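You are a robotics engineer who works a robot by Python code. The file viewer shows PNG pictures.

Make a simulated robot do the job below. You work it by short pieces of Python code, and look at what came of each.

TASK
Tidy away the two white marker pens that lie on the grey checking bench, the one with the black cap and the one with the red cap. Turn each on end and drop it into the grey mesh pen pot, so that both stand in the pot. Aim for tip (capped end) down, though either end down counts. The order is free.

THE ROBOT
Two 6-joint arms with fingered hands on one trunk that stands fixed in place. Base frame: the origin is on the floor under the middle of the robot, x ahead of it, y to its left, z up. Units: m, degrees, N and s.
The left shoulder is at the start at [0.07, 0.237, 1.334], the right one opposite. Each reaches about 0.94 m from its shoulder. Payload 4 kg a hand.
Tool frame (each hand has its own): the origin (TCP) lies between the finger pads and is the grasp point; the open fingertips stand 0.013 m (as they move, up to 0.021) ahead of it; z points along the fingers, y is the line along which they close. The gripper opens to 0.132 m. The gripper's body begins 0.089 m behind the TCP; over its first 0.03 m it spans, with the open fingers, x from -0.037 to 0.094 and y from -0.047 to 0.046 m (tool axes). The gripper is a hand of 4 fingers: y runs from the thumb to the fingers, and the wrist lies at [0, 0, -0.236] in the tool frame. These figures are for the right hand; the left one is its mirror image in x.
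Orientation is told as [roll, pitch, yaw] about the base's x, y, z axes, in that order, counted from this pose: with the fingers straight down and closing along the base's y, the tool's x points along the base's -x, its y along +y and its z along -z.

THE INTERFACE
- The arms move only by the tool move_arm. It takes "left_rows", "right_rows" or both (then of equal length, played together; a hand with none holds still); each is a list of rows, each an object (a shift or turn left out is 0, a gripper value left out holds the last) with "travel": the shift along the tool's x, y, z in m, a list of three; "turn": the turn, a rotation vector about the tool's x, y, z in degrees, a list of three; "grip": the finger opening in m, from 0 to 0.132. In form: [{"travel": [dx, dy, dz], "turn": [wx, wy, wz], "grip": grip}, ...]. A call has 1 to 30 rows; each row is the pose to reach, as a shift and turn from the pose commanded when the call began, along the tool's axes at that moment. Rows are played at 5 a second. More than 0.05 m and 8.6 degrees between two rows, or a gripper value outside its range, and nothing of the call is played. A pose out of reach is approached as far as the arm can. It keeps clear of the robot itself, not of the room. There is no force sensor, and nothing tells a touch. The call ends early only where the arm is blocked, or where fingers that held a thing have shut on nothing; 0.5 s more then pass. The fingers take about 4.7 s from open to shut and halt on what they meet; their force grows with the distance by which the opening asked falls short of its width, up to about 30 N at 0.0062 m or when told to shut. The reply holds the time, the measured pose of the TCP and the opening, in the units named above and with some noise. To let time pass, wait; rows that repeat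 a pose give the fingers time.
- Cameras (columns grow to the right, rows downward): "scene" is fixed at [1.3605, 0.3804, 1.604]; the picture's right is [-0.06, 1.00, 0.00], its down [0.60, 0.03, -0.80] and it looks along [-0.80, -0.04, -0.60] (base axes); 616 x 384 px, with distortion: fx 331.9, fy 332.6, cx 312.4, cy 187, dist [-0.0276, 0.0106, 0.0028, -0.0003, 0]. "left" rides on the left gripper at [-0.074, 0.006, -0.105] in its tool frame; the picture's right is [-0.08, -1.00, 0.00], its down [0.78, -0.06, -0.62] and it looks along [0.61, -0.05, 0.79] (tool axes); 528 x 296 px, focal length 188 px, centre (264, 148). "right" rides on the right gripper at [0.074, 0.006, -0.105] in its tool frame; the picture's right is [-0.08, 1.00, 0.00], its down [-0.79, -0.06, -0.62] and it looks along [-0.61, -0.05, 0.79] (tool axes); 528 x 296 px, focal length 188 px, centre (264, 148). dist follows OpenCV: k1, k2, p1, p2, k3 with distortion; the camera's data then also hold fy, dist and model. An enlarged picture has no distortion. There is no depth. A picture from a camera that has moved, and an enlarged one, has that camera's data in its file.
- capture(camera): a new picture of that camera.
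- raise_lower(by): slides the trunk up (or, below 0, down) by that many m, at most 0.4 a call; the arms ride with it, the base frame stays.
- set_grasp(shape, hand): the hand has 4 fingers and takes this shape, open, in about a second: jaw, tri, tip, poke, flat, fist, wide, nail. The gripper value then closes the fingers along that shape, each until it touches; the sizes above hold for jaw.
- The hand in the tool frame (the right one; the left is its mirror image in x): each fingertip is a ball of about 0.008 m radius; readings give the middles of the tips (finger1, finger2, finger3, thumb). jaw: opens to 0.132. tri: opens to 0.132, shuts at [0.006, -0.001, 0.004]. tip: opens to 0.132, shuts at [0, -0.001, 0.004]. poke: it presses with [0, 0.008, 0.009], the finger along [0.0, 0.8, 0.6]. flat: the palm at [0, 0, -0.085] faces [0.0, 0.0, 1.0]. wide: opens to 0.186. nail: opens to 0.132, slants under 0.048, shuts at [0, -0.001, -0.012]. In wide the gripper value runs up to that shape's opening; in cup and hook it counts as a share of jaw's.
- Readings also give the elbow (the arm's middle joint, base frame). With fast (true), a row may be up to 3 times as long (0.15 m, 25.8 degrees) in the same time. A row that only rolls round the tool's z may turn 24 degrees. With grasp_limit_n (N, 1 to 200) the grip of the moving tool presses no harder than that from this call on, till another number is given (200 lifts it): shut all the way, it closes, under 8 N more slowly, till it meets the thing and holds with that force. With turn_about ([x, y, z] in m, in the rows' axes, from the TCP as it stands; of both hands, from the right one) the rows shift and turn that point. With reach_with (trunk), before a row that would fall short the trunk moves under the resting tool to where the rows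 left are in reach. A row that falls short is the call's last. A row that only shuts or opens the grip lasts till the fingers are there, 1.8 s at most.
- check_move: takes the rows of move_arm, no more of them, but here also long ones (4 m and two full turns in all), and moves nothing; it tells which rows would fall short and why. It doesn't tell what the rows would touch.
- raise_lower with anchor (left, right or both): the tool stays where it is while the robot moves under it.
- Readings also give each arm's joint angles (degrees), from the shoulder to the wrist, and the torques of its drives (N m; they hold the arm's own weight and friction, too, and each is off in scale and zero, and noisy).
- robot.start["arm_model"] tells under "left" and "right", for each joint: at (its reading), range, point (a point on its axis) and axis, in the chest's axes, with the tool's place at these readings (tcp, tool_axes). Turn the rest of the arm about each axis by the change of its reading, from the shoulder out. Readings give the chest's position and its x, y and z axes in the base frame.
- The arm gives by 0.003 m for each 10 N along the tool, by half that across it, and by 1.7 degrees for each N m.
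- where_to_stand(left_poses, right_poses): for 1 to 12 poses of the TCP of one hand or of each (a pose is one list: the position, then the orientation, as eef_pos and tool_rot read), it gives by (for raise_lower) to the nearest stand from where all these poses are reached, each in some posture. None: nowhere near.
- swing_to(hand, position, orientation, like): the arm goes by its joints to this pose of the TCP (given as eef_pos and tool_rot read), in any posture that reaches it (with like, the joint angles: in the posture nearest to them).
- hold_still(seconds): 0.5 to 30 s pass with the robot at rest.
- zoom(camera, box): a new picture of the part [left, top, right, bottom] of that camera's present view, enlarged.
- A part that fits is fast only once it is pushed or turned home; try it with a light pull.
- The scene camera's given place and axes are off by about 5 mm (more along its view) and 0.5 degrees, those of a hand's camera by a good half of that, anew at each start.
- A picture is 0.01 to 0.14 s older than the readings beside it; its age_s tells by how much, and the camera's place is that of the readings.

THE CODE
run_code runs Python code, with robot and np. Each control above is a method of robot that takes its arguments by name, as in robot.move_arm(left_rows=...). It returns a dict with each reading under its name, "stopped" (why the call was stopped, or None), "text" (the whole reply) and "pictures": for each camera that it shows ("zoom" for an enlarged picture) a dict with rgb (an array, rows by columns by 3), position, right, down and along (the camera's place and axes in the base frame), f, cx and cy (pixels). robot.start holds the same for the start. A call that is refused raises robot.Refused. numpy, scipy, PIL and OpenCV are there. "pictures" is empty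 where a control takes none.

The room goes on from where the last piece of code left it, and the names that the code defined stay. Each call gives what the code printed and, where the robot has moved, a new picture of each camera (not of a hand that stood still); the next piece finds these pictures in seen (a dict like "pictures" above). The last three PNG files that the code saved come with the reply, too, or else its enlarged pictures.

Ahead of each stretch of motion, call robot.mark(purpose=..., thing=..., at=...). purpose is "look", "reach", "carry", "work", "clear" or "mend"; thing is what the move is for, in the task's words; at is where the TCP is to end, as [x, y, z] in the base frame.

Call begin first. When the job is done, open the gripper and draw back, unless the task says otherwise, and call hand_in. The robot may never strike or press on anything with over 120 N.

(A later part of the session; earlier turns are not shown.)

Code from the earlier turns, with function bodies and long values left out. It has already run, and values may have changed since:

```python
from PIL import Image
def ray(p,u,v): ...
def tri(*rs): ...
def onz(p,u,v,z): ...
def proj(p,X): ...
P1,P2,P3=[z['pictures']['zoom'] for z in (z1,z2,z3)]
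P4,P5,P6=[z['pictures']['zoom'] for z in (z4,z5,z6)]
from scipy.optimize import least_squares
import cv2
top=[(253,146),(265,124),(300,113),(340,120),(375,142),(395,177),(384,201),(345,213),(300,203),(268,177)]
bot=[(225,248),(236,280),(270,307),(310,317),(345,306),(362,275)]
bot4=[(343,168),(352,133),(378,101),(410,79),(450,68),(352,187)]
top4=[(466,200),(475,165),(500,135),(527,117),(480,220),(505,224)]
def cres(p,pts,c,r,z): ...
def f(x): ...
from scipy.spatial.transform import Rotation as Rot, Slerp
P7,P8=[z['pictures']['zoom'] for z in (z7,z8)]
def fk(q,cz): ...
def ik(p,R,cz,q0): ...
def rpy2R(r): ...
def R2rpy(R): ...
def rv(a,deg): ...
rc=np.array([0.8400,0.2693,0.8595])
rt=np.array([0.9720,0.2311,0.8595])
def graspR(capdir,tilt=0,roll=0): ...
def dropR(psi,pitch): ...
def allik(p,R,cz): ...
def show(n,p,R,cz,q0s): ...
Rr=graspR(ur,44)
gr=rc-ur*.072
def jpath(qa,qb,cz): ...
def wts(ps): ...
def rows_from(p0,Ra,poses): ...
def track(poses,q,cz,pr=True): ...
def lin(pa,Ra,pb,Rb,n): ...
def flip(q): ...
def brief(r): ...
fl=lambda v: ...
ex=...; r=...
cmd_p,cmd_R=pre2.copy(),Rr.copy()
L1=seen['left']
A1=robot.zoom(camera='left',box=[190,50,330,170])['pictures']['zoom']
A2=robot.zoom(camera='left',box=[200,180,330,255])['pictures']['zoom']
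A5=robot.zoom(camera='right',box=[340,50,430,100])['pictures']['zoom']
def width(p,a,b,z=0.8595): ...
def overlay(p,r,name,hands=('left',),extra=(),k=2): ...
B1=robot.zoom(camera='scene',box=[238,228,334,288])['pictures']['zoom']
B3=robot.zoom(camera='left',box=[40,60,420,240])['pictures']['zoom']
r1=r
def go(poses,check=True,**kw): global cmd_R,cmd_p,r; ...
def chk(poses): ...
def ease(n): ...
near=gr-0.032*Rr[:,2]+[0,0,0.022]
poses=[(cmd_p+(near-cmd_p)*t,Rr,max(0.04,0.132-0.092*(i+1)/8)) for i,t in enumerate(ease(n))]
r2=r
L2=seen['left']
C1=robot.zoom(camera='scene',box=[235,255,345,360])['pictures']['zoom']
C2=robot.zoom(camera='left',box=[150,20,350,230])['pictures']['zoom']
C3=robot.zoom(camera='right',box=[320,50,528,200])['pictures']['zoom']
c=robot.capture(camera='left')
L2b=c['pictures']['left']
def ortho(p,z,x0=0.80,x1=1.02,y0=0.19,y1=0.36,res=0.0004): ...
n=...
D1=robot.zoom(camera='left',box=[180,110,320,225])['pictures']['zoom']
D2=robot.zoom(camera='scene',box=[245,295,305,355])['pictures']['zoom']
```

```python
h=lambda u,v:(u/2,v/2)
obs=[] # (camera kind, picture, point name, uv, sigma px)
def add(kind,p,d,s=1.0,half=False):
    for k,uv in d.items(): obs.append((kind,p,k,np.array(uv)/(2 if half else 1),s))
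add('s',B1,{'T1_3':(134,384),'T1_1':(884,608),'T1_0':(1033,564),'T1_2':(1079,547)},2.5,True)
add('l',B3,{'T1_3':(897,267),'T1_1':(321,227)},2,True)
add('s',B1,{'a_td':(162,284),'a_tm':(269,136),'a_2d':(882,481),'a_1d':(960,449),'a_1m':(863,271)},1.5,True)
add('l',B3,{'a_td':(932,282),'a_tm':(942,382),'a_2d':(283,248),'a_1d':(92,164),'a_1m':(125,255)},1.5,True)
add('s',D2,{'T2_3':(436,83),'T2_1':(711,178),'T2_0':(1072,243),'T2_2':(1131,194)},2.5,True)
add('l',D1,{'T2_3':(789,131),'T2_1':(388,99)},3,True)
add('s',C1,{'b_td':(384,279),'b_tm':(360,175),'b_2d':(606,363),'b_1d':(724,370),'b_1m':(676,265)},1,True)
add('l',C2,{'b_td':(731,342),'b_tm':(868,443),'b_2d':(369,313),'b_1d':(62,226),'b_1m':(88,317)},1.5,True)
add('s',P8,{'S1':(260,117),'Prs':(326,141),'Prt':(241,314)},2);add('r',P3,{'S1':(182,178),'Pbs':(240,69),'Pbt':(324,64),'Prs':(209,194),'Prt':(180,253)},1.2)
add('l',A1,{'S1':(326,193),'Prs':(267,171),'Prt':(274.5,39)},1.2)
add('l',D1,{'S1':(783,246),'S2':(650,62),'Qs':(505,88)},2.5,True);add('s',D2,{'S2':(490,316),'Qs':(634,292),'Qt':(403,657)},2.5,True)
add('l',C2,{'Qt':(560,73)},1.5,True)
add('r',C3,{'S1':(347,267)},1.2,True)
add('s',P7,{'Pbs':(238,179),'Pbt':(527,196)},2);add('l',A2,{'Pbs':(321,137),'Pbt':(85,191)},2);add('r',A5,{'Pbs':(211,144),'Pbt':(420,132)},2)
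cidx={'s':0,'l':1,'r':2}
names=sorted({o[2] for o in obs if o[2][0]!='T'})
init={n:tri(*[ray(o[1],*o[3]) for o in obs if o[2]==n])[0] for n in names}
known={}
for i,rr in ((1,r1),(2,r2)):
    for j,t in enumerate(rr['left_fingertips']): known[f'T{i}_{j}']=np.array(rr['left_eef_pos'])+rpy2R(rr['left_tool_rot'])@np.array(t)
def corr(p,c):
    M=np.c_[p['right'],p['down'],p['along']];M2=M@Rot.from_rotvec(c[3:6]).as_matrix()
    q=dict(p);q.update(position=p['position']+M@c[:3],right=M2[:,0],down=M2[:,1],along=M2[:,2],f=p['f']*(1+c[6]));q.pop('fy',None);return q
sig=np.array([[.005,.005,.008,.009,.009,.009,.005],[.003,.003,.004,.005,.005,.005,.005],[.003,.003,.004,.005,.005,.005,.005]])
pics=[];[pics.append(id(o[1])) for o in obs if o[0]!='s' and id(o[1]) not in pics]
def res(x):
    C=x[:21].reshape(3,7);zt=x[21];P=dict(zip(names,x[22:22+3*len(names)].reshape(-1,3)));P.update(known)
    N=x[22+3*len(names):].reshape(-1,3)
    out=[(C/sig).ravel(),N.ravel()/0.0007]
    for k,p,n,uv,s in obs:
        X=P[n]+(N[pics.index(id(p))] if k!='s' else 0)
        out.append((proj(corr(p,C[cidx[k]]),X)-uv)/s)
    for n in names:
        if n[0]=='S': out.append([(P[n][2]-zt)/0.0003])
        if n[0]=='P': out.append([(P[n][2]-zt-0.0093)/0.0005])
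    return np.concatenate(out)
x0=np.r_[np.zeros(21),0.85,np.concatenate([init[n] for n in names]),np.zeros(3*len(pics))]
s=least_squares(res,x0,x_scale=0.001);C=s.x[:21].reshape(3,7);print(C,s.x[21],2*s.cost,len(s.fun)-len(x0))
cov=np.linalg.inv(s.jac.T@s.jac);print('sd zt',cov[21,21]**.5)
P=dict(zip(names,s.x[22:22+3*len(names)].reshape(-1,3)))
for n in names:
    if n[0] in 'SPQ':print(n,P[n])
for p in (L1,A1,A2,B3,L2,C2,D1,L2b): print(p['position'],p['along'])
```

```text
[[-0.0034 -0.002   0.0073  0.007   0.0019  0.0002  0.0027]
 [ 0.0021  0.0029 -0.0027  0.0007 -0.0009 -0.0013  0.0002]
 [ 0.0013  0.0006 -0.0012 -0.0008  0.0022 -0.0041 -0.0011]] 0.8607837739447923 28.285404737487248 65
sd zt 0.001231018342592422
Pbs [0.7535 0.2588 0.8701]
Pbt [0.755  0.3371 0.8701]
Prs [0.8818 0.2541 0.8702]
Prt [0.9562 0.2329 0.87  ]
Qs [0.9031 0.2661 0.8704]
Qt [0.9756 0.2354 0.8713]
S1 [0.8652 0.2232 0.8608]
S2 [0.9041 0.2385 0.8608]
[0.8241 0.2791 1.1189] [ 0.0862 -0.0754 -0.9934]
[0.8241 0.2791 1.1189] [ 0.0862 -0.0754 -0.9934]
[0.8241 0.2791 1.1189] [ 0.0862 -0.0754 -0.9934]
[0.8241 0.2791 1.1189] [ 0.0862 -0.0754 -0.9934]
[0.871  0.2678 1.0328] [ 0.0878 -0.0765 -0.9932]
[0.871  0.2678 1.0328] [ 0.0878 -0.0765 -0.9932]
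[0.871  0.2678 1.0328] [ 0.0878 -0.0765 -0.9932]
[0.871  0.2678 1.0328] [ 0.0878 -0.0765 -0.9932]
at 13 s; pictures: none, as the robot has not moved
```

```python
cs=lambda p:corr(p,C[0]);cl=lambda p:corr(p,C[1]);cr=lambda p:corr(p,C[2])
zt=0.8608
a=ortho(cl(A1),zt);b=ortho(cl(C2),zt)
def feat(im):
    im=im.astype(np.float32);return cv2.GaussianBlur((im[...,0]-im[...,2])/(im.sum(2)+1),(0,0),1.2)
def bad(im):
    im=im.astype(float);return ((im[...,0]>1.55*im[...,1])|(im.sum(2)>640)|((im.sum(2)<340)&(im[...,0]<im[...,2]+8)))
m=(~(cv2.dilate((bad(a)|bad(b)).astype(np.uint8),np.ones((13,13)))>0)).astype(np.uint8);m[:255]=0;m[505:]=0
W=np.eye(2,3,dtype=np.float32)
cc,W=cv2.findTransformECC(feat(a),feat(b),W,cv2.MOTION_AFFINE,(3,200,1e-6),m,1);print(cc,W)
Image.fromarray(np.hstack([a*m[...,None],b*m[...,None],(a//2+b//2)])).save('o1.png')
print('edge',onz(cl(L1),313,0,zt),onz(cl(L1),347,125,zt),onz(cl(L2),349.5,0,zt),onz(cl(L2),432,296,zt),onz(cs(P1),160,5,zt),onz(cs(P1),48,380,zt))
def f(x):
    c=x[:2]
    return np.array(cres(cs(P2),top,c,x[2],x[3])+cres(cs(P2),bot,c,x[4],zt+.002)+cres(cr(P4),bot4,c,x[4],zt+.002)+cres(cr(P4),top4,c,x[2],x[3]))
s=least_squares(f,[0.77,0.66,0.045,0.95,0.043]);print(s.x,s.fun)
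print('dia',width(cl(A1),(255,130),(285,131),.87),width(cl(A2),(315,111),(327,163),.87),width(cs(P8),(272,203),(312,217),.87))
rc=onz(cl(C2),487/2,456/2,0.8705);rt=onz(cl(C2),564/2,50/2,0.8705);print(rc,rt,np.linalg.norm(rc-rt))
bc=onz(cl(A2),465,102,0.87);bt=onz(cl(A2),60,197,0.87);print(bc,bt,np.linalg.norm(bc-bt))
ur=(rc-rt)/np.linalg.norm(rc-rt);ub=(bc-bt)/np.linalg.norm(bc-bt)
for cz_ in (1.12,1.15,1.1856):
  sh=np.array([0.0716,0.2374,cz_])
  for s_ in (0.03,0.04,0.055,0.065,0.072):
    g=rc-ur*s_
    print(cz_,s_,[(t,float(round(np.linalg.norm(g-0.241*graspR(ur,t)[:,2]-sh),3))) for t in (33,36,39,42,45,48,51,54)])
```

```text
0.9940090111935843 [[ 1.0094  0.0071 -4.8088]
 [-0.0051  0.9865  1.9325]]
edge [1.0499 0.1334 0.8608] [0.8497 0.1336 0.8608] [1.0151 0.1313 0.8608] [0.719  0.135  0.8608] [0.6485 0.1293 0.8608] [1.0036 0.1299 0.8608]
[0.7514 0.6583 0.0411 0.9542 0.0428] [-0.0005 -0.     -0.      0.0001 -0.0001  0.0009 -0.0003 -0.002  -0.0026
 -0.0036 -0.0016 -0.0005  0.0003  0.001   0.0001  0.0009 -0.0002  0.0012
  0.0014 -0.0002 -0.0028  0.0004  0.0007  0.0031  0.0031 -0.0003  0.0001
  0.0015]
dia 0.016762211960578224 0.01713079769216459 0.017692190143910578
[0.8592 0.2844 0.8705] [0.9838 0.2319 0.8705] 0.13519554382894677
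[0.7527 0.2091 0.87  ] [0.7549 0.3453 0.87  ] 0.1361201743161833
1.12 0.03 [(33, 0.701), (36, 0.693), (39, 0.685), (42, 0.677), (45, 0.671), (48, 0.664), (51, 0.659), (54, 0.654)]
1.12 0.04 [(33, 0.71), (36, 0.701), (39, 0.693), (42, 0.686), (45, 0.679), (48, 0.673), (51, 0.667), (54, 0.662)]
1.12 0.055 [(33, 0.723), (36, 0.714), (39, 0.706), (42, 0.699), (45, 0.692), (48, 0.686), (51, 0.68), (54, 0.675)]
1.12 0.065 [(33, 0.732), (36, 0.723), (39, 0.715), (42, 0.707), (45, 0.701), (48, 0.694), (51, 0.688), (54, 0.683)]
1.12 0.072 [(33, 0.738), (36, 0.729), (39, 0.721), (42, 0.714), (45, 0.707), (48, 0.7), (51, 0.694), (54, 0.689)]
1.15 0.03 [(33, 0.704), (36, 0.696), (39, 0.688), (42, 0.681), (45, 0.675), (48, 0.669), (51, 0.664), (54, 0.66)]
1.15 0.04 [(33, 0.713), (36, 0.704), (39, 0.697), (42, 0.69), (45, 0.683), (48, 0.678), (51, 0.672), (54, 0.668)]
1.15 0.055 [(33, 0.726), (36, 0.717), (39, 0.71), (42, 0.703), (45, 0.696), (48, 0.69), (51, 0.685), (54, 0.68)]
1.15 0.065 [(33, 0.734), (36, 0.726), (39, 0.718), (42, 0.711), (45, 0.705), (48, 0.699), (51, 0.693), (54, 0.689)]
1.15 0.072 [(33, 0.74), (36, 0.732), (39, 0.724), (42, 0.717), (45, 0.711), (48, 0.705), (51, 0.699), (54, 0.695)]
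1.1856 0.03 [(33, 0.709), (36, 0.701), (39, 0.694), (42, 0.687), (45, 0.682), (48, 0.676), (51, 0.672), (54, 0.668)]
1.1856 0.04 [(33, 0.717), (36, 0.71), (39, 0.702), (42, 0.696), (45, 0.69), (48, 0.685), (51, 0.68), (54, 0.676)]
1.1856 0.055 [(33, 0.73), (36, 0.722), (39, 0.715), (42, 0.708), (45, 0.702), (48, 0.697), (51, 0.692), (54, 0.689)]
1.1856 0.065 [(33, 0.739), (36, 0.731), (39, 0.724), (42, 0.717), (45, 0.711), (48, 0.706), (51, 0.701), (54, 0.697)]
1.1856 0.072 [(33, 0.745), (36, 0.737), (39, 0.73), (42, 0.723), (45, 0.717), (48, 0.711), (51, 0.707), (54, 0.703)]
at 13 s; pictures: o1.png
```

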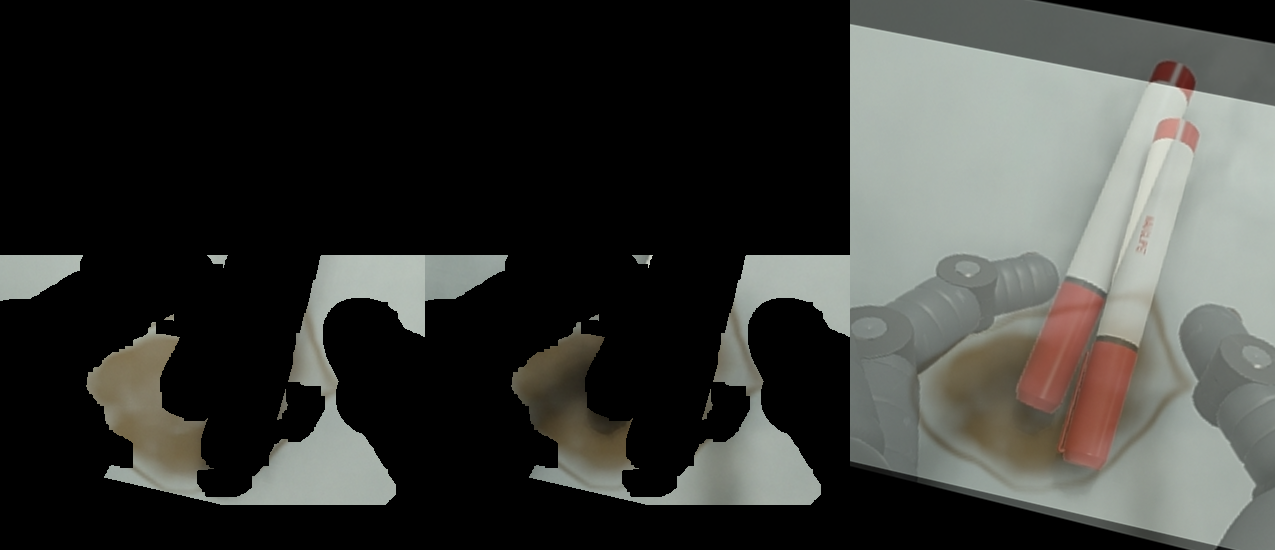

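```python
POT=np.array([0.7514,0.6583,0.9545])
cz=1.1856
def yawdir(a): return np.array([-np.cos(np.radians(a)),-np.sin(np.radians(a)),0])
print('pen yaw',np.degrees(np.arctan2(-ur[1],-ur[0])))
sh=np.array([0.0716,0.2374,cz])
pp,RR,pts=fk(r['left_joint angles'],cz);print(pp+[.002,.0009,0],r['left_eef_pos'],np.linalg.norm(pts[5]-pts[1]),np.linalg.norm(np.array(r['left_eef_pos'])-0.2364*rpy2R(r['left_tool_rot'])[:,2]-sh))
PIN=np.array([0,-0.0005,0.004])
for s_ in (0.066,0.070):
  for t,yw,ro in ((44,-16,4),(46,-16,4),(47,-16,4),(46,-15,5),(48,-17,4)):
    R=graspR(yawdir(yw),t,-ro);g=rc-ur*s_;g[2]=zt+0.0098;p=g-R@PIN
    tips=[p+R@np.array(t_) for t_ in ([-.0234,.0999,-.0095],[0,.024,.0048],[.0232,.0991,-.0099],[0,-.025,.0035])]
    print(s_,t,yw,ro,round(np.linalg.norm(p-0.2364*R[:,2]-sh),4),[float(round(t_[2]-zt,4)) for t_ in tips])
```

```text
pen yaw -22.85609308665589
[0.8894 0.2567 0.9067] [0.8876, 0.2566, 0.9043] 0.672084774574937 0.6708412974390563
0.066 44 -16 4 0.7016 [0.0427, 0.0109, 0.0106, 0.0084]
0.066 46 -16 4 0.6976 [0.043, 0.011, 0.0097, 0.0084]
0.066 47 -16 4 0.6957 [0.0431, 0.011, 0.0093, 0.0084]
0.066 46 -15 5 0.6958 [0.0447, 0.0114, 0.0115, 0.008]
0.066 48 -17 4 0.6948 [0.0432, 0.011, 0.0088, 0.0084]
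0.07 44 -16 4 0.7051 [0.0427, 0.0109, 0.0106, 0.0084]
0.07 46 -16 4 0.701 [0.043, 0.011, 0.0097, 0.0084]
0.07 47 -16 4 0.6991 [0.0431, 0.011, 0.0093, 0.0084]
0.07 46 -15 5 0.6993 [0.0447, 0.0114, 0.0115, 0.008]
0.07 48 -17 4 0.6982 [0.0432, 0.011, 0.0088, 0.0084]
at 13 s; pictures: none, as the robot has not moved
```

```python
Rg=graspR(yawdir(-16),47.3,-4.5);g=rc-ur*0.069;g[2]=zt+0.0105;pg=g-Rg@PIN
def bez(ps,t):
    ps=[np.array(p,float) for p in ps]
    while len(ps)>1: ps=[a*(1-t)+b*t for a,b in zip(ps,ps[1:])]
    return ps[0]
sl=Slerp([0,1],Rot.from_matrix([cmd_R,Rg]))
poses=[(bez([cmd_p,pg+[0,0,0.028],pg+[0,0,0.02],pg],t),sl(min(1,t*1.5)).as_matrix(),0.034) for t in ease(8)]
robot.mark(purpose='reach',thing='white marker pen with the red cap',at=fl(pg))
if chk(poses):
    go(poses)
    E1=robot.zoom(camera='left',box=[180,70,340,200])['pictures']['zoom']
    E2=robot.zoom(camera='scene',box=[235,295,325,355])['pictures']['zoom']
    overlay(cl(E1),r,'o1.png',extra=[g]);overlay(cs(E2),r,'o2.png',extra=[g])
```

```text
every row is in reach
left fingertips at the last pose, as now bent (base frame): [[0.955, 0.351, 0.905], [0.931, 0.284, 0.873], [0.926, 0.362, 0.872], [0.914, 0.231, 0.87]]
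stopped None
time_s 14.5
left_eef_pos [0.9201, 0.2593, 0.8768]
left_tool_rot [6.3, -47.0, -20.7]
left_width 0.0331
left_fingertips [[-0.023, 0.1018, -0.0121], [-0.0001, 0.0249, 0.0047], [0.0232, 0.0965, -0.0079], [-0.0005, -0.0258, 0.0043]]
left_joint angles [66.3, 4.9, 0.0, 23.1, -160.5, 44.7, -120.0]
left_joint torques [25.66, 1.16, -0.67, 7.53, 0.05, -0.24, -0.15]
left_elbow [0.4102, 0.2664, 1.0703]
chest position [0.0015, 0.0007, 1.1856]
cmd [0.92   0.2587 0.874 ] [  6.6197 -47.1089 -20.8599]
at 15 s; pictures: scene, left, o1.png, o2.png
```

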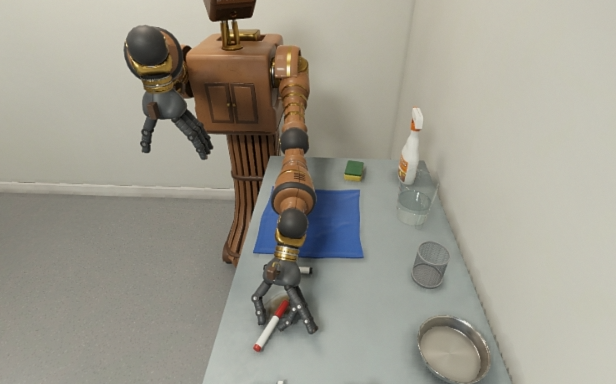

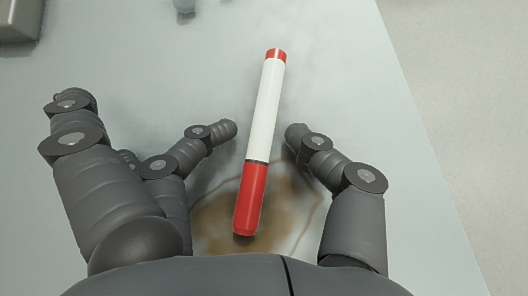

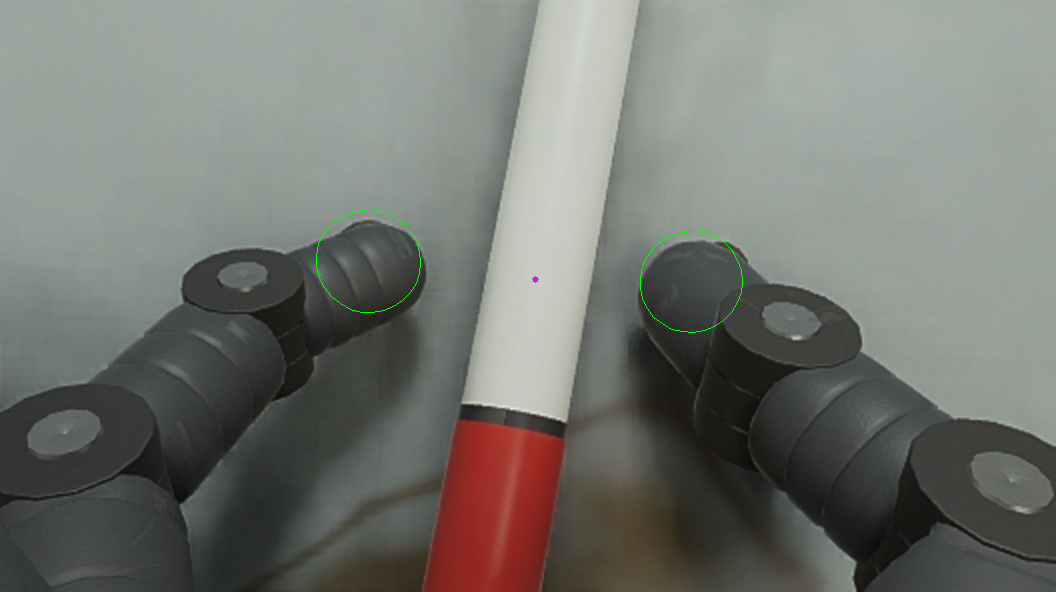

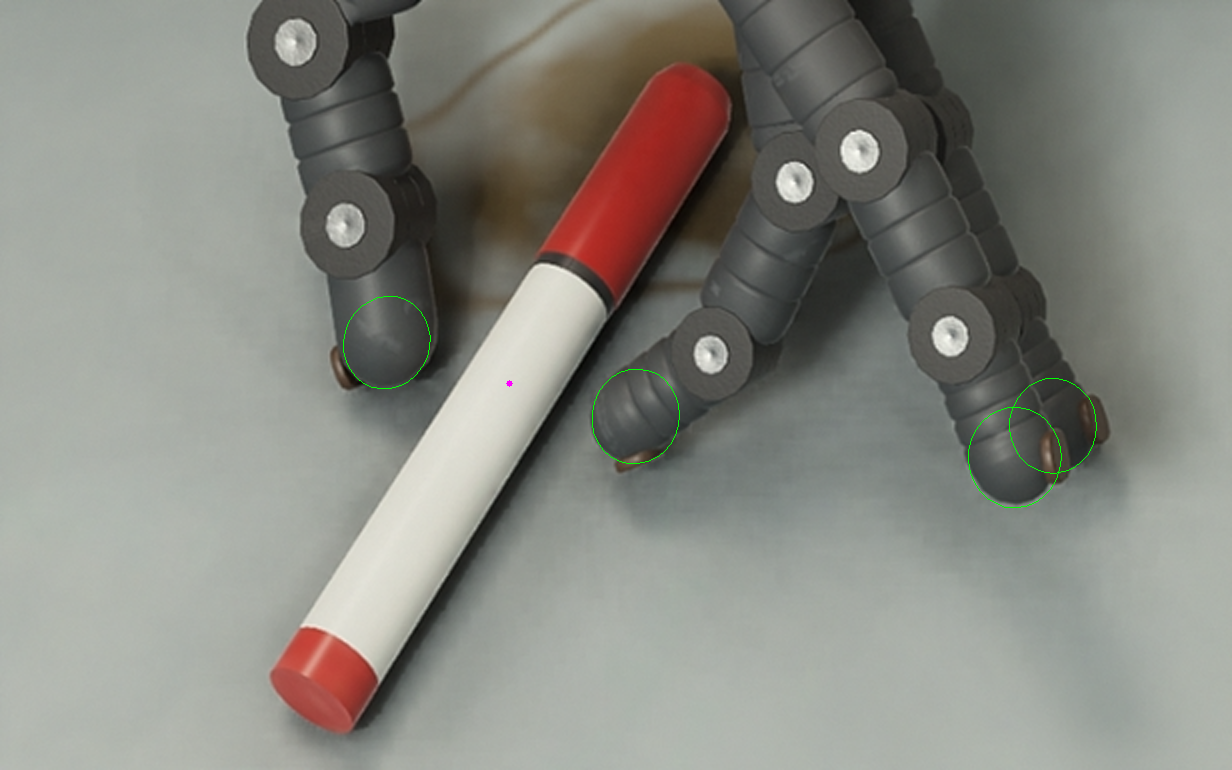

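```python
print(E1['position'],seen['left']['position'])
print('seam',tri(ray(cl(E1),513/2,414/2),ray(cs(E2),572/2,291/2)))
print('thumb',tri(ray(cl(E1),694/2,296/2),ray(cs(E2),385/2,338/2)))
print('finger',tri(ray(cl(E1),377/2,271/2),ray(cs(E2),636/2,416/2)))
go([(cmd_p,cmd_R,0.0)]*3,grasp_limit_n=8)
E1=robot.zoom(camera='left',box=[180,70,340,200])['pictures']['zoom']
E2=robot.zoom(camera='scene',box=[235,295,325,355])['pictures']['zoom']
overlay(cl(E1),r,'o1.png',extra=[g]);overlay(cs(E2),r,'o2.png',extra=[g])
```

```text
[0.8921 0.2626 1.0028] [0.8921 0.2626 1.0028]
seam (array([0.9026, 0.2662, 0.8698]), [0.00022847374142558077, 0.00022847374142550276])
thumb (array([0.9144, 0.2332, 0.8705]), [0.00028184570786082315, 0.0002818457078608445])
finger (array([0.9292, 0.282 , 0.8735]), [0.0001817841307654489, 0.0001817841307654573])
stopped None
time_s 16.9
left_eef_pos [0.9193, 0.2578, 0.8752]
left_tool_rot [6.7, -46.9, -21.1]
left_width 0.0115
left_fingertips [[-0.0241, 0.0824, 0.0017], [0.0003, 0.0116, 0.0046], [0.0234, 0.0891, -0.001], [-0.0004, -0.0163, 0.0029]]
left_joint angles [66.7, 4.9, 0.0, 22.3, -160.7, 44.4, -120.2]
left_joint torques [24.86, 0.63, -0.66, 7.46, 0.12, -0.31, -0.03]
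left_elbow [0.411, 0.2664, 1.072]
chest position [0.0013, 0.0006, 1.1861]
cmd [0.92   0.2587 0.874 ] [  6.6197 -47.1089 -20.8599]
at 17 s; pictures: scene, left, o1.png, o2.png
```

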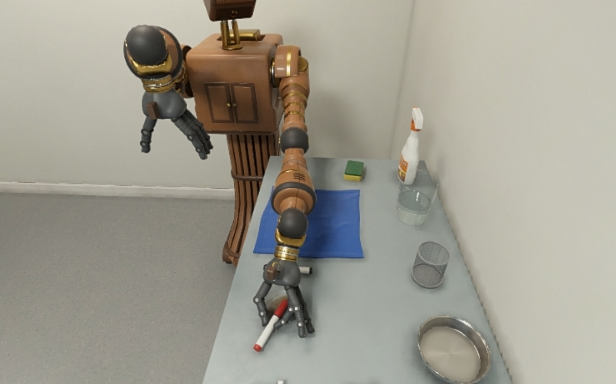

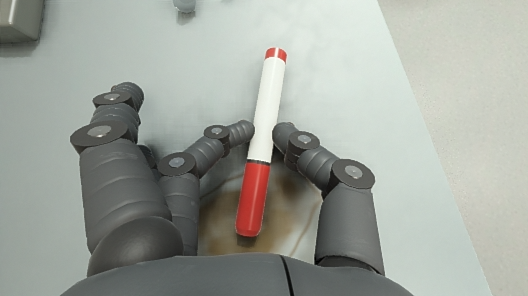

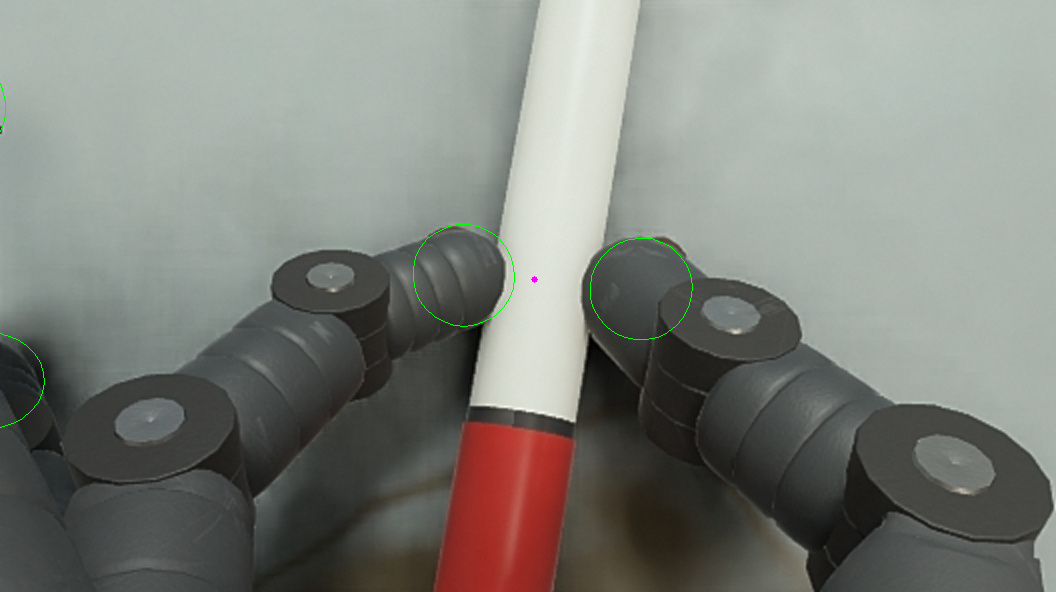

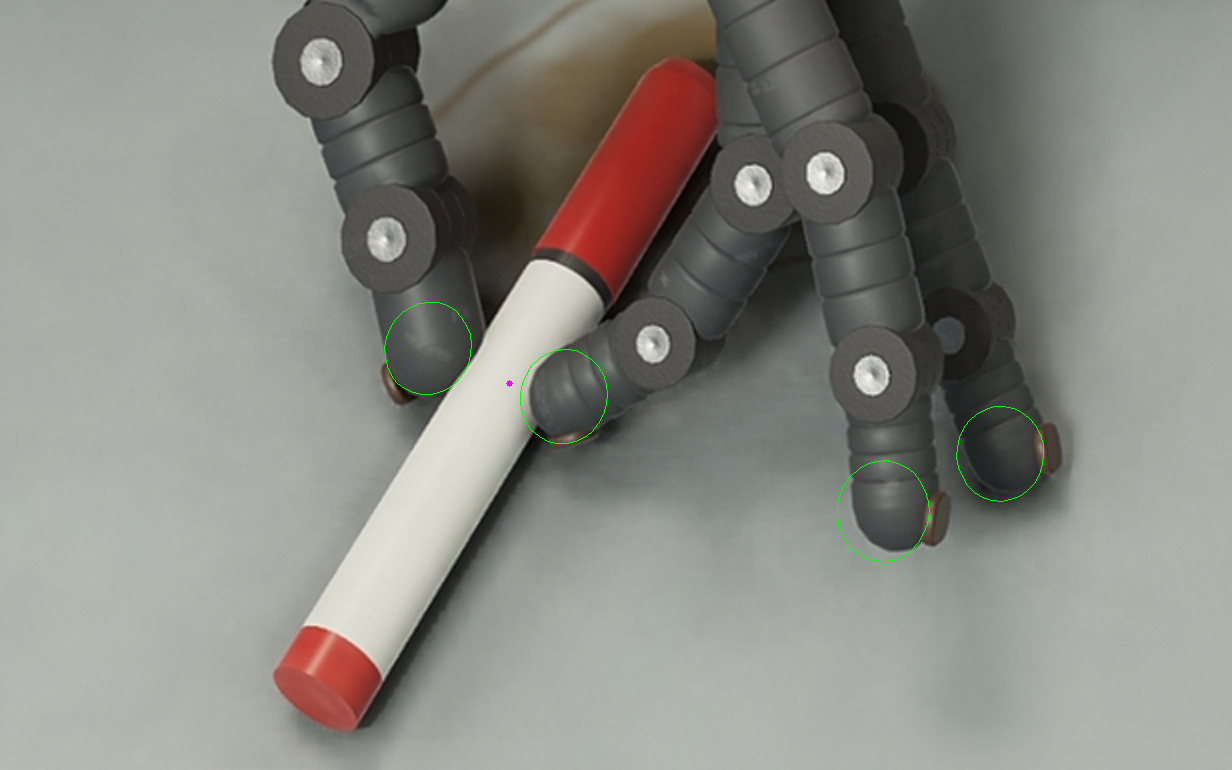

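```python
robot.mark(purpose='carry',thing='white marker pen with the red cap',at=fl(POT+[0,0,0.05]))
lift=cmd_p+[-0.015,0.015,0.085]
poses=[(bez([cmd_p,cmd_p+[0,0,0.04],lift],t),cmd_R,None) for t in ease(9)]
if chk(poses):
    go(poses)
    E1=robot.zoom(camera='left',box=[150,30,370,250])['pictures']['zoom']
    E2=robot.zoom(camera='scene',box=[225,250,335,335])['pictures']['zoom']
    overlay(cl(E1),r,'o1.png');overlay(cs(E2),r,'o2.png')
```

```text
every row is in reach
left fingertips at the last pose, as now bent (base frame): [[0.944, 0.346, 0.981], [0.912, 0.284, 0.957], [0.914, 0.365, 0.95], [0.902, 0.257, 0.956]]
stopped None
time_s 19.2
left_eef_pos [0.9047, 0.2746, 0.9586]
left_tool_rot [6.4, -47.0, -20.9]
left_width 0.0113
left_fingertips [[-0.0224, 0.0883, -0.0017], [-0.0005, 0.0131, 0.0048], [0.0232, 0.0931, -0.0035], [0.0004, -0.0169, 0.0042]]
left_joint angles [62.6, 6.8, 0.0, 44.2, -162.4, 61.8, -114.7]
left_joint torques [26.92, 0.73, -0.43, 9.23, 0.12, -0.78, -0.08]
left_elbow [0.3995, 0.2787, 1.0484]
chest position [0.0015, 0.001, 1.1865]
cmd [0.905  0.2737 0.959 ] [  6.6197 -47.1089 -20.8599]
at 19 s; pictures: scene, left, o1.png, o2.png
```

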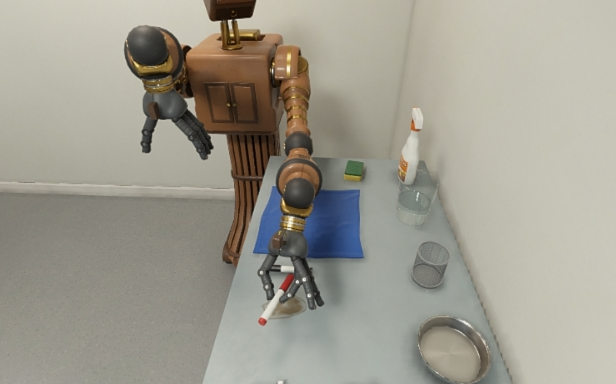

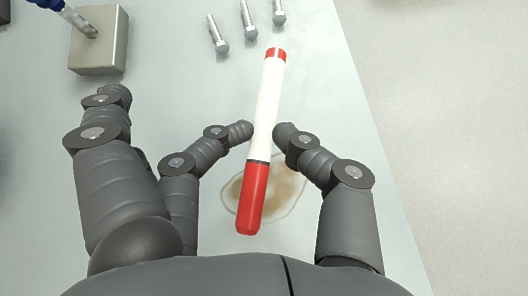

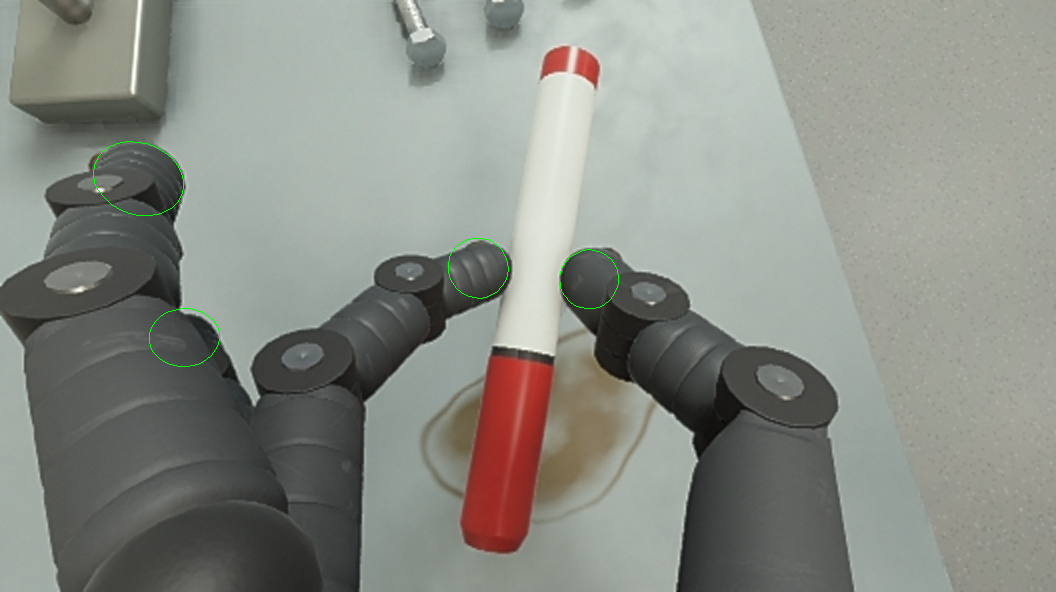

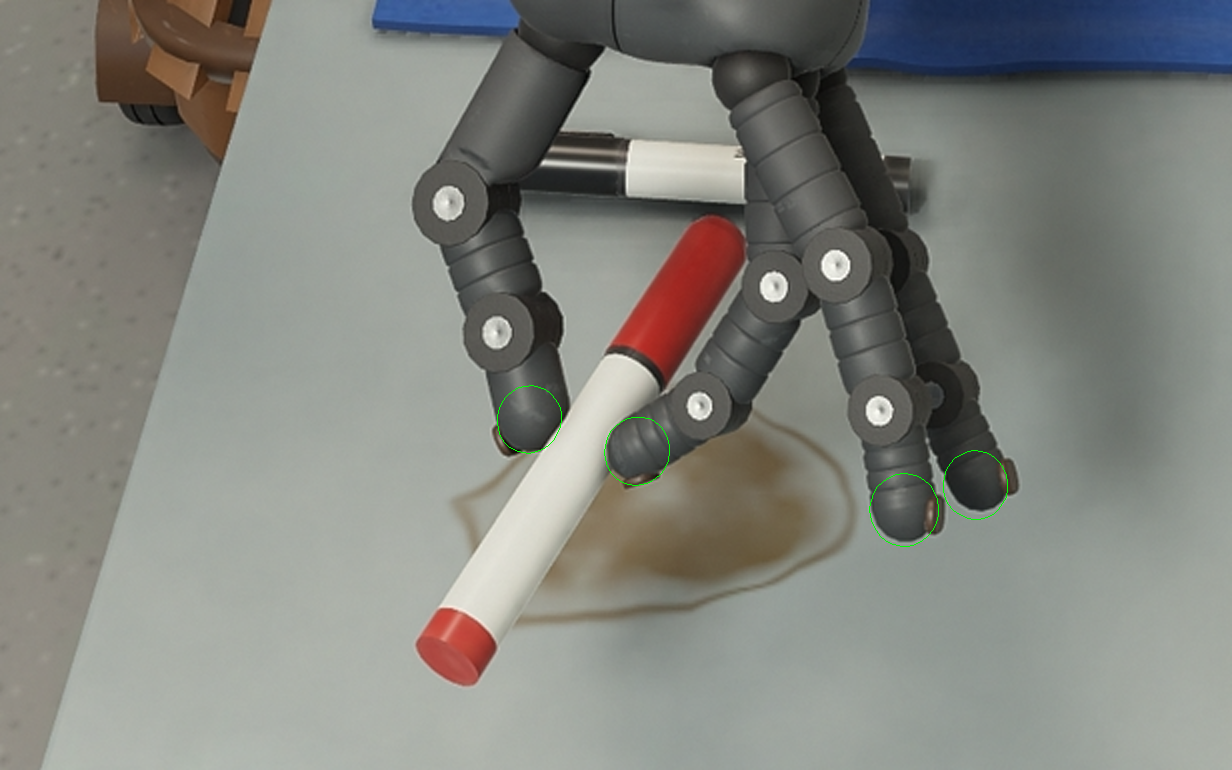

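```python
def meas(r): return np.array(r['left_eef_pos']),rpy2R(r['left_tool_rot'])
pm,Rm=meas(r)
sa=tri(ray(cl(E1),524/2,354/2),ray(cs(E2),633/2,373/2));sb=tri(ray(cl(E1),568/2,88/2),ray(cs(E2),467/2,636/2));print(sa,sb)
ua=Rm.T@(sa[0]-sb[0]);ua/=np.linalg.norm(ua);seamT=Rm.T@(sa[0]-pm);capT=seamT+ua*0.0495;tailT=capT-ua*0.136
print(ua,capT,tailT)
print('stand',onz(cl(seen['left']),95,38,0.89),[onz(cl(seen['left']),45,2,z) for z in (0.92,0.95,0.98)])
# hand capsules in the tool frame
def capsules(r):
    ft=np.array(r['left_fingertips']);cp=[]
    cp.append(('f1',[-.023,.03,-.088],[-.023,.066,-.045],.011));cp.append(('f1',[-.023,.066,-.045],ft[0],.01))
    cp.append(('f3',[.023,.03,-.088],[.023,.066,-.045],.011));cp.append(('f3',[.023,.066,-.045],ft[2],.01))
    cp.append(('f2',[0,.03,-.088],[0,.047,-.032],.012));cp.append(('f2',[0,.047,-.032],ft[1],.011))
    cp.append(('th',[0,-.02,-.088],[0,-.05,-.045],.014));cp.append(('th',[0,-.05,-.045],ft[3],.012))
    cp.append(('palm',[0,-.012,-.122],[0,.012,-.122],.041));cp.append(('palm2',[0.02,-.025,-.1],[0.02,.025,-.1],.015));cp.append(('palm2',[-0.02,-.025,-.1],[-0.02,.025,-.1],.015))
    cp.append(('cam',[-.078,.006,-.108],[-.085,.006,-.125],.019))
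    return cp
def potdist(X):
    X=np.atleast_2d(X);rad=np.abs(np.linalg.norm(X[:,:2]-POT[:2],axis=1)-0.0405);dz=np.maximum(0,X[:,2]-POT[2]);return np.hypot(rad,dz)-0.002
def clear(p,R,r,pen=None):
    out={}
    cp=capsules(r)+([('pen',pen[0],pen[1],.0095)] if pen is not None else [])
    for n,a,b,rad in cp:
        X=p+np.linspace(a,b,15)@R.T;out[n]=min(out.get(n,9),float(round((potdist(X).min()-rad)*1000)))
    return out
def align(R,u):
    # roll about tool z so that the pen lies in the hand's vertical plane
    zz=R[:,2];n=np.cross(zz,[0,0,1.]);n/=np.linalg.norm(n)
    s=least_squares(lambda a:[n@(R@rv([0,0,1],a[0])@u)],[0.]);return s.x[0]
for psi in (50,55,60):
  for ph,v0 in ((18,.045),(20,.05),(22,.058)):
    R=dropR(psi,ph);u=R@ua
    # centre the pen's fall: the point 0.045 above the cap end goes on the pot axis
    mid=capT-ua*0.048;p=POT-R@mid;p[2]=POT[2]+v0
    q,e=ik(p,R,cz,[40,25,0,60,-100,-45,-160]);pts=fk(q,cz)[2]
    print(psi,ph,v0,'tilt %.1f'%np.degrees(np.arccos(-u[2])),'cap',(p+R@capT-POT).round(3),q.round(0),'e%.1f'%(e*1e3),'wr',pts[5].round(3),'elb %.3f'%pts[3][2],clear(p,R,r,(capT,tailT)))
```

```text
(array([0.887 , 0.2807, 0.9528]), [0.0011409825472587889, 0.001140982547258662]) (array([0.9607, 0.2508, 0.9519]), [0.0011984848375029128, 0.001198484837502914])
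[ 0.6735  0.1035 -0.7319] [ 0.0503  0.0056 -0.046 ] [-0.0413 -0.0085  0.0536]
stand [1.0834 0.4397 0.89  ] [array([1.1081, 0.4639, 0.92  ]), array([1.0665, 0.4305, 0.95  ]), array([1.0248, 0.397 , 0.98  ])]
50 18 0.045 tilt 29.9 cap [-0.019 -0.015 -0.017] [  35.   26.    0.   55.  -96.  -38. -160.] e0.0 wr [0.61  0.489 0.926] elb 0.941 {'f1': 9, 'f3': 9, 'f2': 9, 'th': 9, 'palm': 9, 'palm2': 9, 'cam': 9, 'pen': 5.0}
50 20 0.05 tilt 28.0 cap [-0.018 -0.014 -0.013] [  36.   26.    0.   53. -100.  -39. -156.] e0.0 wr [0.612 0.491 0.924] elb 0.942 {'f1': 9, 'f3': 9, 'f2': 9, 'th': 9, 'palm': 9, 'palm2': 9, 'cam': 9, 'pen': 6.0}
50 22 0.058 tilt 26.0 cap [-0.017 -0.012 -0.006] [  36.   26.    0.   53. -103.  -39. -154.] e0.0 wr [0.613 0.493 0.924] elb 0.944 {'f1': 9, 'f3': 9, 'f2': 9, 'th': 9, 'palm': 9, 'palm2': 9, 'cam': 9, 'pen': 8.0}
55 18 0.045 tilt 29.9 cap [-0.018 -0.016 -0.017] [  38.   24.    0.   51.  -97.  -43. -162.] e0.0 wr [0.626 0.478 0.926] elb 0.948 {'f1': 9, 'f3': 9, 'f2': 9, 'th': 9, 'palm': 9, 'palm2': 9, 'cam': 9, 'pen': 5.0}
55 20 0.05 tilt 28.0 cap [-0.017 -0.015 -0.013] [  39.   24.    0.   49. -101.  -44. -159.] e0.0 wr [0.627 0.479 0.924] elb 0.949 {'f1': 9, 'f3': 9, 'f2': 9, 'th': 9, 'palm': 9, 'palm2': 9, 'cam': 9, 'pen': 6.0}
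55 22 0.058 tilt 26.0 cap [-0.016 -0.014 -0.006] [  39.   24.    0.   49. -104.  -44. -156.] e0.0 wr [0.628 0.481 0.924] elb 0.952 {'f1': 9, 'f3': 9, 'f2': 9, 'th': 9, 'palm': 9, 'palm2': 9, 'cam': 9, 'pen': 8.0}
60 18 0.045 tilt 29.9 cap [-0.016 -0.018 -0.017] [  42.   22.    0.   46.  -99.  -48. -162.] e0.0 wr [0.642 0.467 0.926] elb 0.959 {'f1': 9, 'f3': 9, 'f2': 9, 'th': 9, 'palm': 9, 'palm2': 9, 'cam': 9, 'pen': 5.0}
60 20 0.05 tilt 28.0 cap [-0.015 -0.017 -0.013] [  42.   22.    0.   44. -102.  -49. -159.] e0.0 wr [0.643 0.469 0.924] elb 0.961 {'f1': 9, 'f3': 9, 'f2': 9, 'th': 9, 'palm': 9, 'palm2': 9, 'cam': 9, 'pen': 6.0}
60 22 0.058 tilt 26.0 cap [-0.015 -0.015 -0.006] [  43.   22.    0.   43. -105.  -49. -157.] e0.0 wr [0.644 0.471 0.924] elb 0.963 {'f1': 9, 'f3': 9, 'f2': 9, 'th': 9, 'palm': 9, 'palm2': 9, 'cam': 9, 'pen': 8.0}
at 19 s; pictures: none, as the robot has not moved
```

```python
def clear(p,R,r,pen=None):
    out={}
    cp=capsules(r)+([('pen',pen[0],pen[1],.0095)] if pen is not None else [])
    for n,a,b,rad in cp:
        X=p+np.linspace(a,b,15)@R.T;out[n]=min(out.get(n,9999),int(round((potdist(X).min()-rad)*1000)))
    return out
def redpose(psi,ph,v0,ro=-6):
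    R=dropR(psi,ph)@rv([0,0,1],ro);mid=capT-ua*0.046;p=POT-R@mid;p[2]=POT[2]+v0;return p,R
for a in ((66,21,.055),(66,20,.05),(68,21,.055),(64,24,.105),(66,24,.105)):
    p,R=redpose(*a);u=R@ua
    q,e=ik(p,R,cz,[40,25,0,60,-100,-45,-160]);pts=fk(q,cz)[2]
    print(a,'tilt %.1f'%np.degrees(np.arccos(-u[2])),'cap',(p+R@capT-POT).round(3),q.round(0),'e%.1f'%(e*1e3),'wr',pts[5].round(3),'elb %.3f'%pts[3][2],clear(p,R,r,(capT,tailT)))
pa,Rpa=redpose(65,24,.105);qa,e=ik(pa,Rpa,cz,[40,25,0,60,-100,-45,-160])
q0=np.array(r['left_joint angles'])
for t in np.linspace(0,1,11):
    p,R,pts=fk(q0*(1-t)+qa*t,cz)
    print(p.round(3),'cap',(p+R@capT).round(3),'tail',(p+R@tailT).round(3),'f3',(p+R@np.array(r['left_fingertips'][2])).round(3),min(clear(p,R,r,(capT,tailT)).values()))
```

```text
(66, 21, 0.055) tilt 26.1 cap [-0.01  -0.018 -0.009] [  48.   20.    0.   36. -106.  -55. -152.] e0.0 wr [0.662 0.461 0.925] elb 0.983 {'f1': 50, 'f3': 13, 'f2': 24, 'th': 28, 'palm': 27, 'palm2': 24, 'cam': 101, 'pen': 9}
(66, 20, 0.05) tilt 27.1 cap [-0.01  -0.019 -0.013] [  48.   20.    0.   36. -105.  -55. -153.] e0.0 wr [0.662 0.46  0.924] elb 0.982 {'f1': 47, 'f3': 13, 'f2': 20, 'th': 25, 'palm': 27, 'palm2': 25, 'cam': 98, 'pen': 8}
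(68, 21, 0.055) tilt 26.1 cap [-0.009 -0.018 -0.009] [  50.   19.    0.   32. -108.  -57. -151.] e0.0 wr [0.669 0.458 0.925] elb 0.994 {'f1': 50, 'f3': 13, 'f2': 24, 'th': 28, 'palm': 27, 'palm2': 24, 'cam': 101, 'pen': 9}
(64, 24, 0.105) tilt 23.1 cap [-0.009 -0.016  0.04 ] [  45.   22.    0.   46. -103.  -52. -158.] e0.0 wr [0.657 0.468 0.963] elb 0.975 {'f1': 88, 'f3': 42, 'f2': 64, 'th': 65, 'palm': 44, 'palm2': 43, 'cam': 137, 'pen': 34}
(66, 24, 0.105) tilt 23.1 cap [-0.009 -0.016  0.04 ] [  47.   21.    0.   43. -104.  -54. -158.] e0.0 wr [0.664 0.465 0.963] elb 0.982 {'f1': 88, 'f3': 42, 'f2': 64, 'th': 65, 'palm': 44, 'palm2': 43, 'cam': 137, 'pen': 34}
[0.904 0.274 0.959] cap [0.84  0.298 0.954] tail [0.966 0.247 0.952] f3 [0.912 0.369 0.952] 278
[0.927 0.287 0.976] cap [0.865 0.311 0.959] tail [0.989 0.261 0.982] f3 [0.936 0.382 0.968] 277
[0.942 0.308 0.997] cap [0.884 0.33  0.968] tail [1.004 0.284 1.014] f3 [0.95  0.404 0.989] 261
[0.95  0.338 1.019] cap [0.897 0.356 0.981] tail [1.009 0.318 1.047] f3 [0.953 0.433 1.011] 241
[0.95  0.375 1.041] cap [0.901 0.388 0.994] tail [1.005 0.361 1.078] f3 [0.945 0.471 1.032] 216
[0.939 0.42  1.059] cap [0.897 0.427 1.005] tail [0.99  0.412 1.104] f3 [0.925 0.514 1.049] 188
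[0.92  0.469 1.072] cap [0.884 0.47  1.014] tail [0.965 0.468 1.123] f3 [0.893 0.56  1.059] 150
[0.891 0.52  1.08 ] cap [0.862 0.516 1.018] tail [0.929 0.527 1.135] f3 [0.85  0.606 1.062] 110
[0.852 0.572 1.08 ] cap [0.83  0.562 1.016] tail [0.884 0.586 1.138] f3 [0.798 0.648 1.058] 77
[0.805 0.62  1.073] cap [0.79  0.605 1.008] tail [0.83  0.641 1.133] f3 [0.739 0.683 1.046] 48
[0.752 0.662 1.06 ] cap [0.742 0.643 0.995] tail [0.769 0.689 1.12 ] f3 [0.674 0.709 1.028] 34
at 19 s; pictures: none, as the robot has not moved
```

```python
r=robot.swing_to(hand='left',position=fl(pa),orientation=fl(R2rpy(Rpa)),like=fl(qa));brief(r)
cmd_p,cmd_R=pa.copy(),Rpa.copy();print(cmd_p,R2rpy(cmd_R))
E1=robot.zoom(camera='left',box=[130,20,400,270])['pictures']['zoom']
E2=robot.zoom(camera='scene',box=[370,185,490,300])['pictures']['zoom']
E3=robot.zoom(camera='scene',box=[270,120,450,290])['pictures']['zoom']
rim=[POT+0.0411*np.array([np.cos(a),np.sin(a),0]) for a in np.linspace(0,6.28,24)]
pm,Rm=meas(r);ex=rim+[pm+Rm@capT,pm+Rm@tailT]
overlay(cl(E1),r,'o1.png',extra=ex);overlay(cs(E2),r,'o2.png',extra=ex);overlay(cs(E3),r,'o3.png')
```

```text
Traceback (most recent call last):
  File "code27", line 2, in <module>
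    r=robot.swing_to(hand='left',position=fl(pa),orientation=fl(R2rpy(Rpa)),like=fl(qa));brief(r)
Refused: it found no way there; nothing moved
at 19 s; pictures: scene
```

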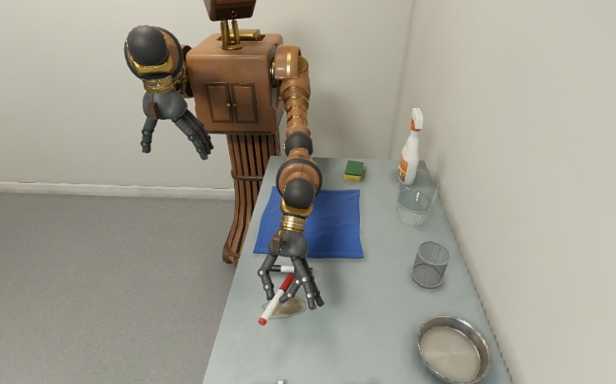

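```python
def jrows(pa_,Ra_,qa_,pb_,Rb_,qb_,ts,grip=None):
    qa_,_=ik(pa_,Ra_,cz,qa_);qb_,_=ik(pb_,Rb_,cz,qb_);out=[]
    for t in ts:
        p,R,_=fk(qa_*(1-t)+qb_*t,cz);out.append((p,Rot.from_matrix(R).as_matrix(),grip))
    out[-1]=(pb_,Rb_,grip);return out
def steps(poses):
    ps=[(cmd_p,cmd_R)]+[(a[0],a[1]) for a in poses]
    return max(np.linalg.norm(a[0]-b[0]) for a,b in zip(ps,ps[1:])),max(np.degrees(Rot.from_matrix(a[1].T@b[1]).magnitude()) for a,b in zip(ps,ps[1:]))
poses=jrows(cmd_p,cmd_R,q0,pa,Rpa,qa,ease(26));print(steps(poses));chk(poses)
```

```text
(np.float64(0.03313982650884308), np.float64(6.388219850750514))
left hand would fall short: row 14 (row 14: joint 4 at its end (1 is at the shoulder); short by 0.009 m and 2.0 degrees; another posture of the arm reaches the last pose; with reach_with the robot looks for a place from which the rows are in reach)
left fingertips at the last pose, as now bent (base frame): [[0.667, 0.693, 1.071], [0.742, 0.672, 1.06], [0.674, 0.709, 1.028], [0.768, 0.657, 1.063]]
at 19 s; pictures: scene
```

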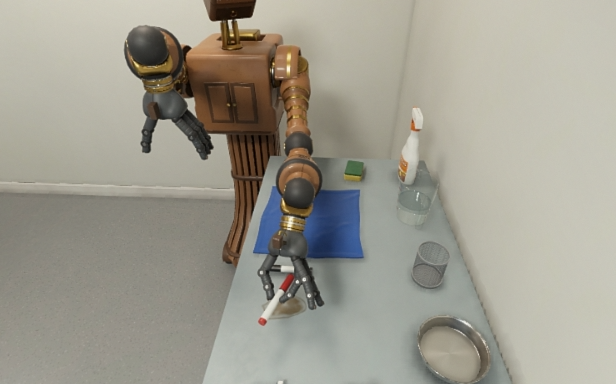

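```python
qs,_=ik(cmd_p,cmd_R,cz,q0)
t0=qs[5]/(qs[5]-qa[5]);print(qs,qa,t0)
def carry(b,ts):
    out=[]
    for t in ts:
        q=qs*(1-t)+qa*t;p,R,pts=fk(q,cz);R=Rot.from_matrix(R).as_matrix()
        q2_=q.copy();q2_[5]+=1;R2_=fk(q2_,cz)[1];ax=R2_[:,2]-R[:,2]
        w=np.sin(np.pi/2*min(t/t0,(1-t)/(1-t0)))**2
        D=rv(ax,b*w);out.append((pts[5]+D@(p-pts[5]),D@R,None))
    out[-1]=(pa,Rpa,None);return out
for b in (-3,-2,-1.5,-1,-0.5,0,0.5,1,1.5,2,3):
    t=robot.check_move(left_rows=rows_from(cmd_p,cmd_R,carry(b,ease(22))))['text'];print(b,t.split('\n')[0][:170])
```

```text
[  62.5972    6.712     0.       44.06   -162.6532   61.3482 -114.5888] [  46.2378   21.5769    0.       44.3553 -103.8163  -52.5477 -157.8201] 0.5386341388391132
-3 left hand would fall short: row 12, 13, 14, 15, 16, 17, 18, 19, 20 (row 12: joint 4 at its end (1 is at the shoulder); short by 0.031 m and 7.0 degrees; another posture o
-2 left hand would fall short: row 12, 13, 14, 15, 16, 17, 18 (row 12: joint 4 at its end (1 is at the shoulder); short by 0.024 m and 5.0 degrees; another posture of the ar
-1.5 left hand would fall short: row 12, 13, 14, 15, 16, 17, 18 (row 12: joint 4 at its end (1 is at the shoulder); short by 0.021 m and 5.0 degrees; another posture of the ar
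-1 left hand would fall short: row 12, 13, 14, 15, 16, 17 (row 12: joint 4 at its end (1 is at the shoulder); short by 0.018 m and 4.0 degrees; another posture of the arm re
-0.5 left hand would fall short: row 12 (row 12: joint 4 at its end (1 is at the shoulder); short by 0.015 m and 3.0 degrees; another posture of the arm reaches the last pose;
0 left hand would fall short: row 12 (row 12: the arm can't take that pose from this posture; short by 0.017 m and 3.0 degrees; another posture of the arm reaches the last 
0.5 every row is in reach
1 every row is in reach
1.5 left hand would fall short: row 12 (row 12: joint 6 at its end (1 is at the shoulder); short by 0.012 m and 3.0 degrees; another posture of the arm reaches the last pose;
2 left hand would fall short: row 12 (row 12: joint 6 at its end (1 is at the shoulder); short by 0.012 m and 3.0 degrees; another posture of the arm reaches the last pose;
3 left hand would fall short: row 12, 13 (row 12: joint 6 at its end (1 is at the shoulder); short by 0.023 m and 5.0 degrees; another posture of the arm reaches the last p
at 19 s; pictures: scene
```

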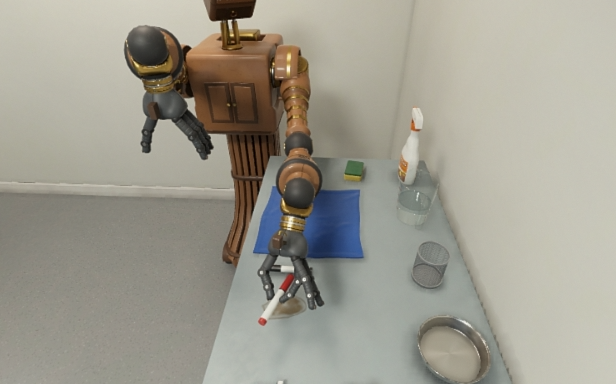

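```python
ts=ease(20);i=np.searchsorted(ts,t0);off=t0-(ts[i]+ts[i-1])/2;ts2=ts+off*np.sin(np.pi*ts)/np.sin(np.pi*t0);print(ts2,off)
for b in (-1.5,-1,-0.5,0,0.5,0.75,1,1.5,2,2.5,3):
    t=robot.check_move(left_rows=rows_from(cmd_p,cmd_R,carry(b,ts2)))['text'];print(b,t.split('\n')[0][:140])
print(steps(carry(0.75,ts2)))
```

```text
[0.0073 0.0281 0.061  0.1044 0.1568 0.2168 0.2827 0.3531 0.4265 0.5013
 0.576  0.6491 0.7192 0.7848 0.8443 0.8964 0.9395 0.9721 0.9928 1.    ] 0.0012591388391131053
-1.5 left hand would fall short: row 11 (row 11: joint 4 at its end (1 is at the shoulder); short by 0.02 m and 5.0 degrees; another posture of t
-1 left hand would fall short: row 11 (row 11: joint 4 at its end (1 is at the shoulder); short by 0.02 m and 5.0 degrees; another posture of t
-0.5 left hand would fall short: row 11 (row 11: joint 4 at its end (1 is at the shoulder); short by 0.019 m and 4.0 degrees; another posture of 
0 left hand would fall short: row 11 (row 11: joint 4 at its end (1 is at the shoulder); short by 0.019 m and 4.0 degrees; another posture of 
0.5 every row is in reach
0.75 every row is in reach
1 every row is in reach
1.5 left hand would fall short: row 11 (row 11: joint 6 at its end (1 is at the shoulder); short by 0.016 m and 4.0 degrees; another posture of 
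2 left hand would fall short: row 11, 12 (row 11: joint 6 at its end (1 is at the shoulder); short by 0.02 m and 4.0 degrees; another posture 
2.5 left hand would fall short: row 11, 12 (row 11: joint 6 at its end (1 is at the shoulder); short by 0.02 m and 4.0 degrees; another posture 
3 left hand would fall short: row 11, 12 (row 11: joint 6 at its end (1 is at the shoulder); short by 0.02 m and 5.0 degrees; another posture 
(np.float64(0.04345129146926502), np.float64(8.331064392175069))
at 19 s; pictures: scene
```

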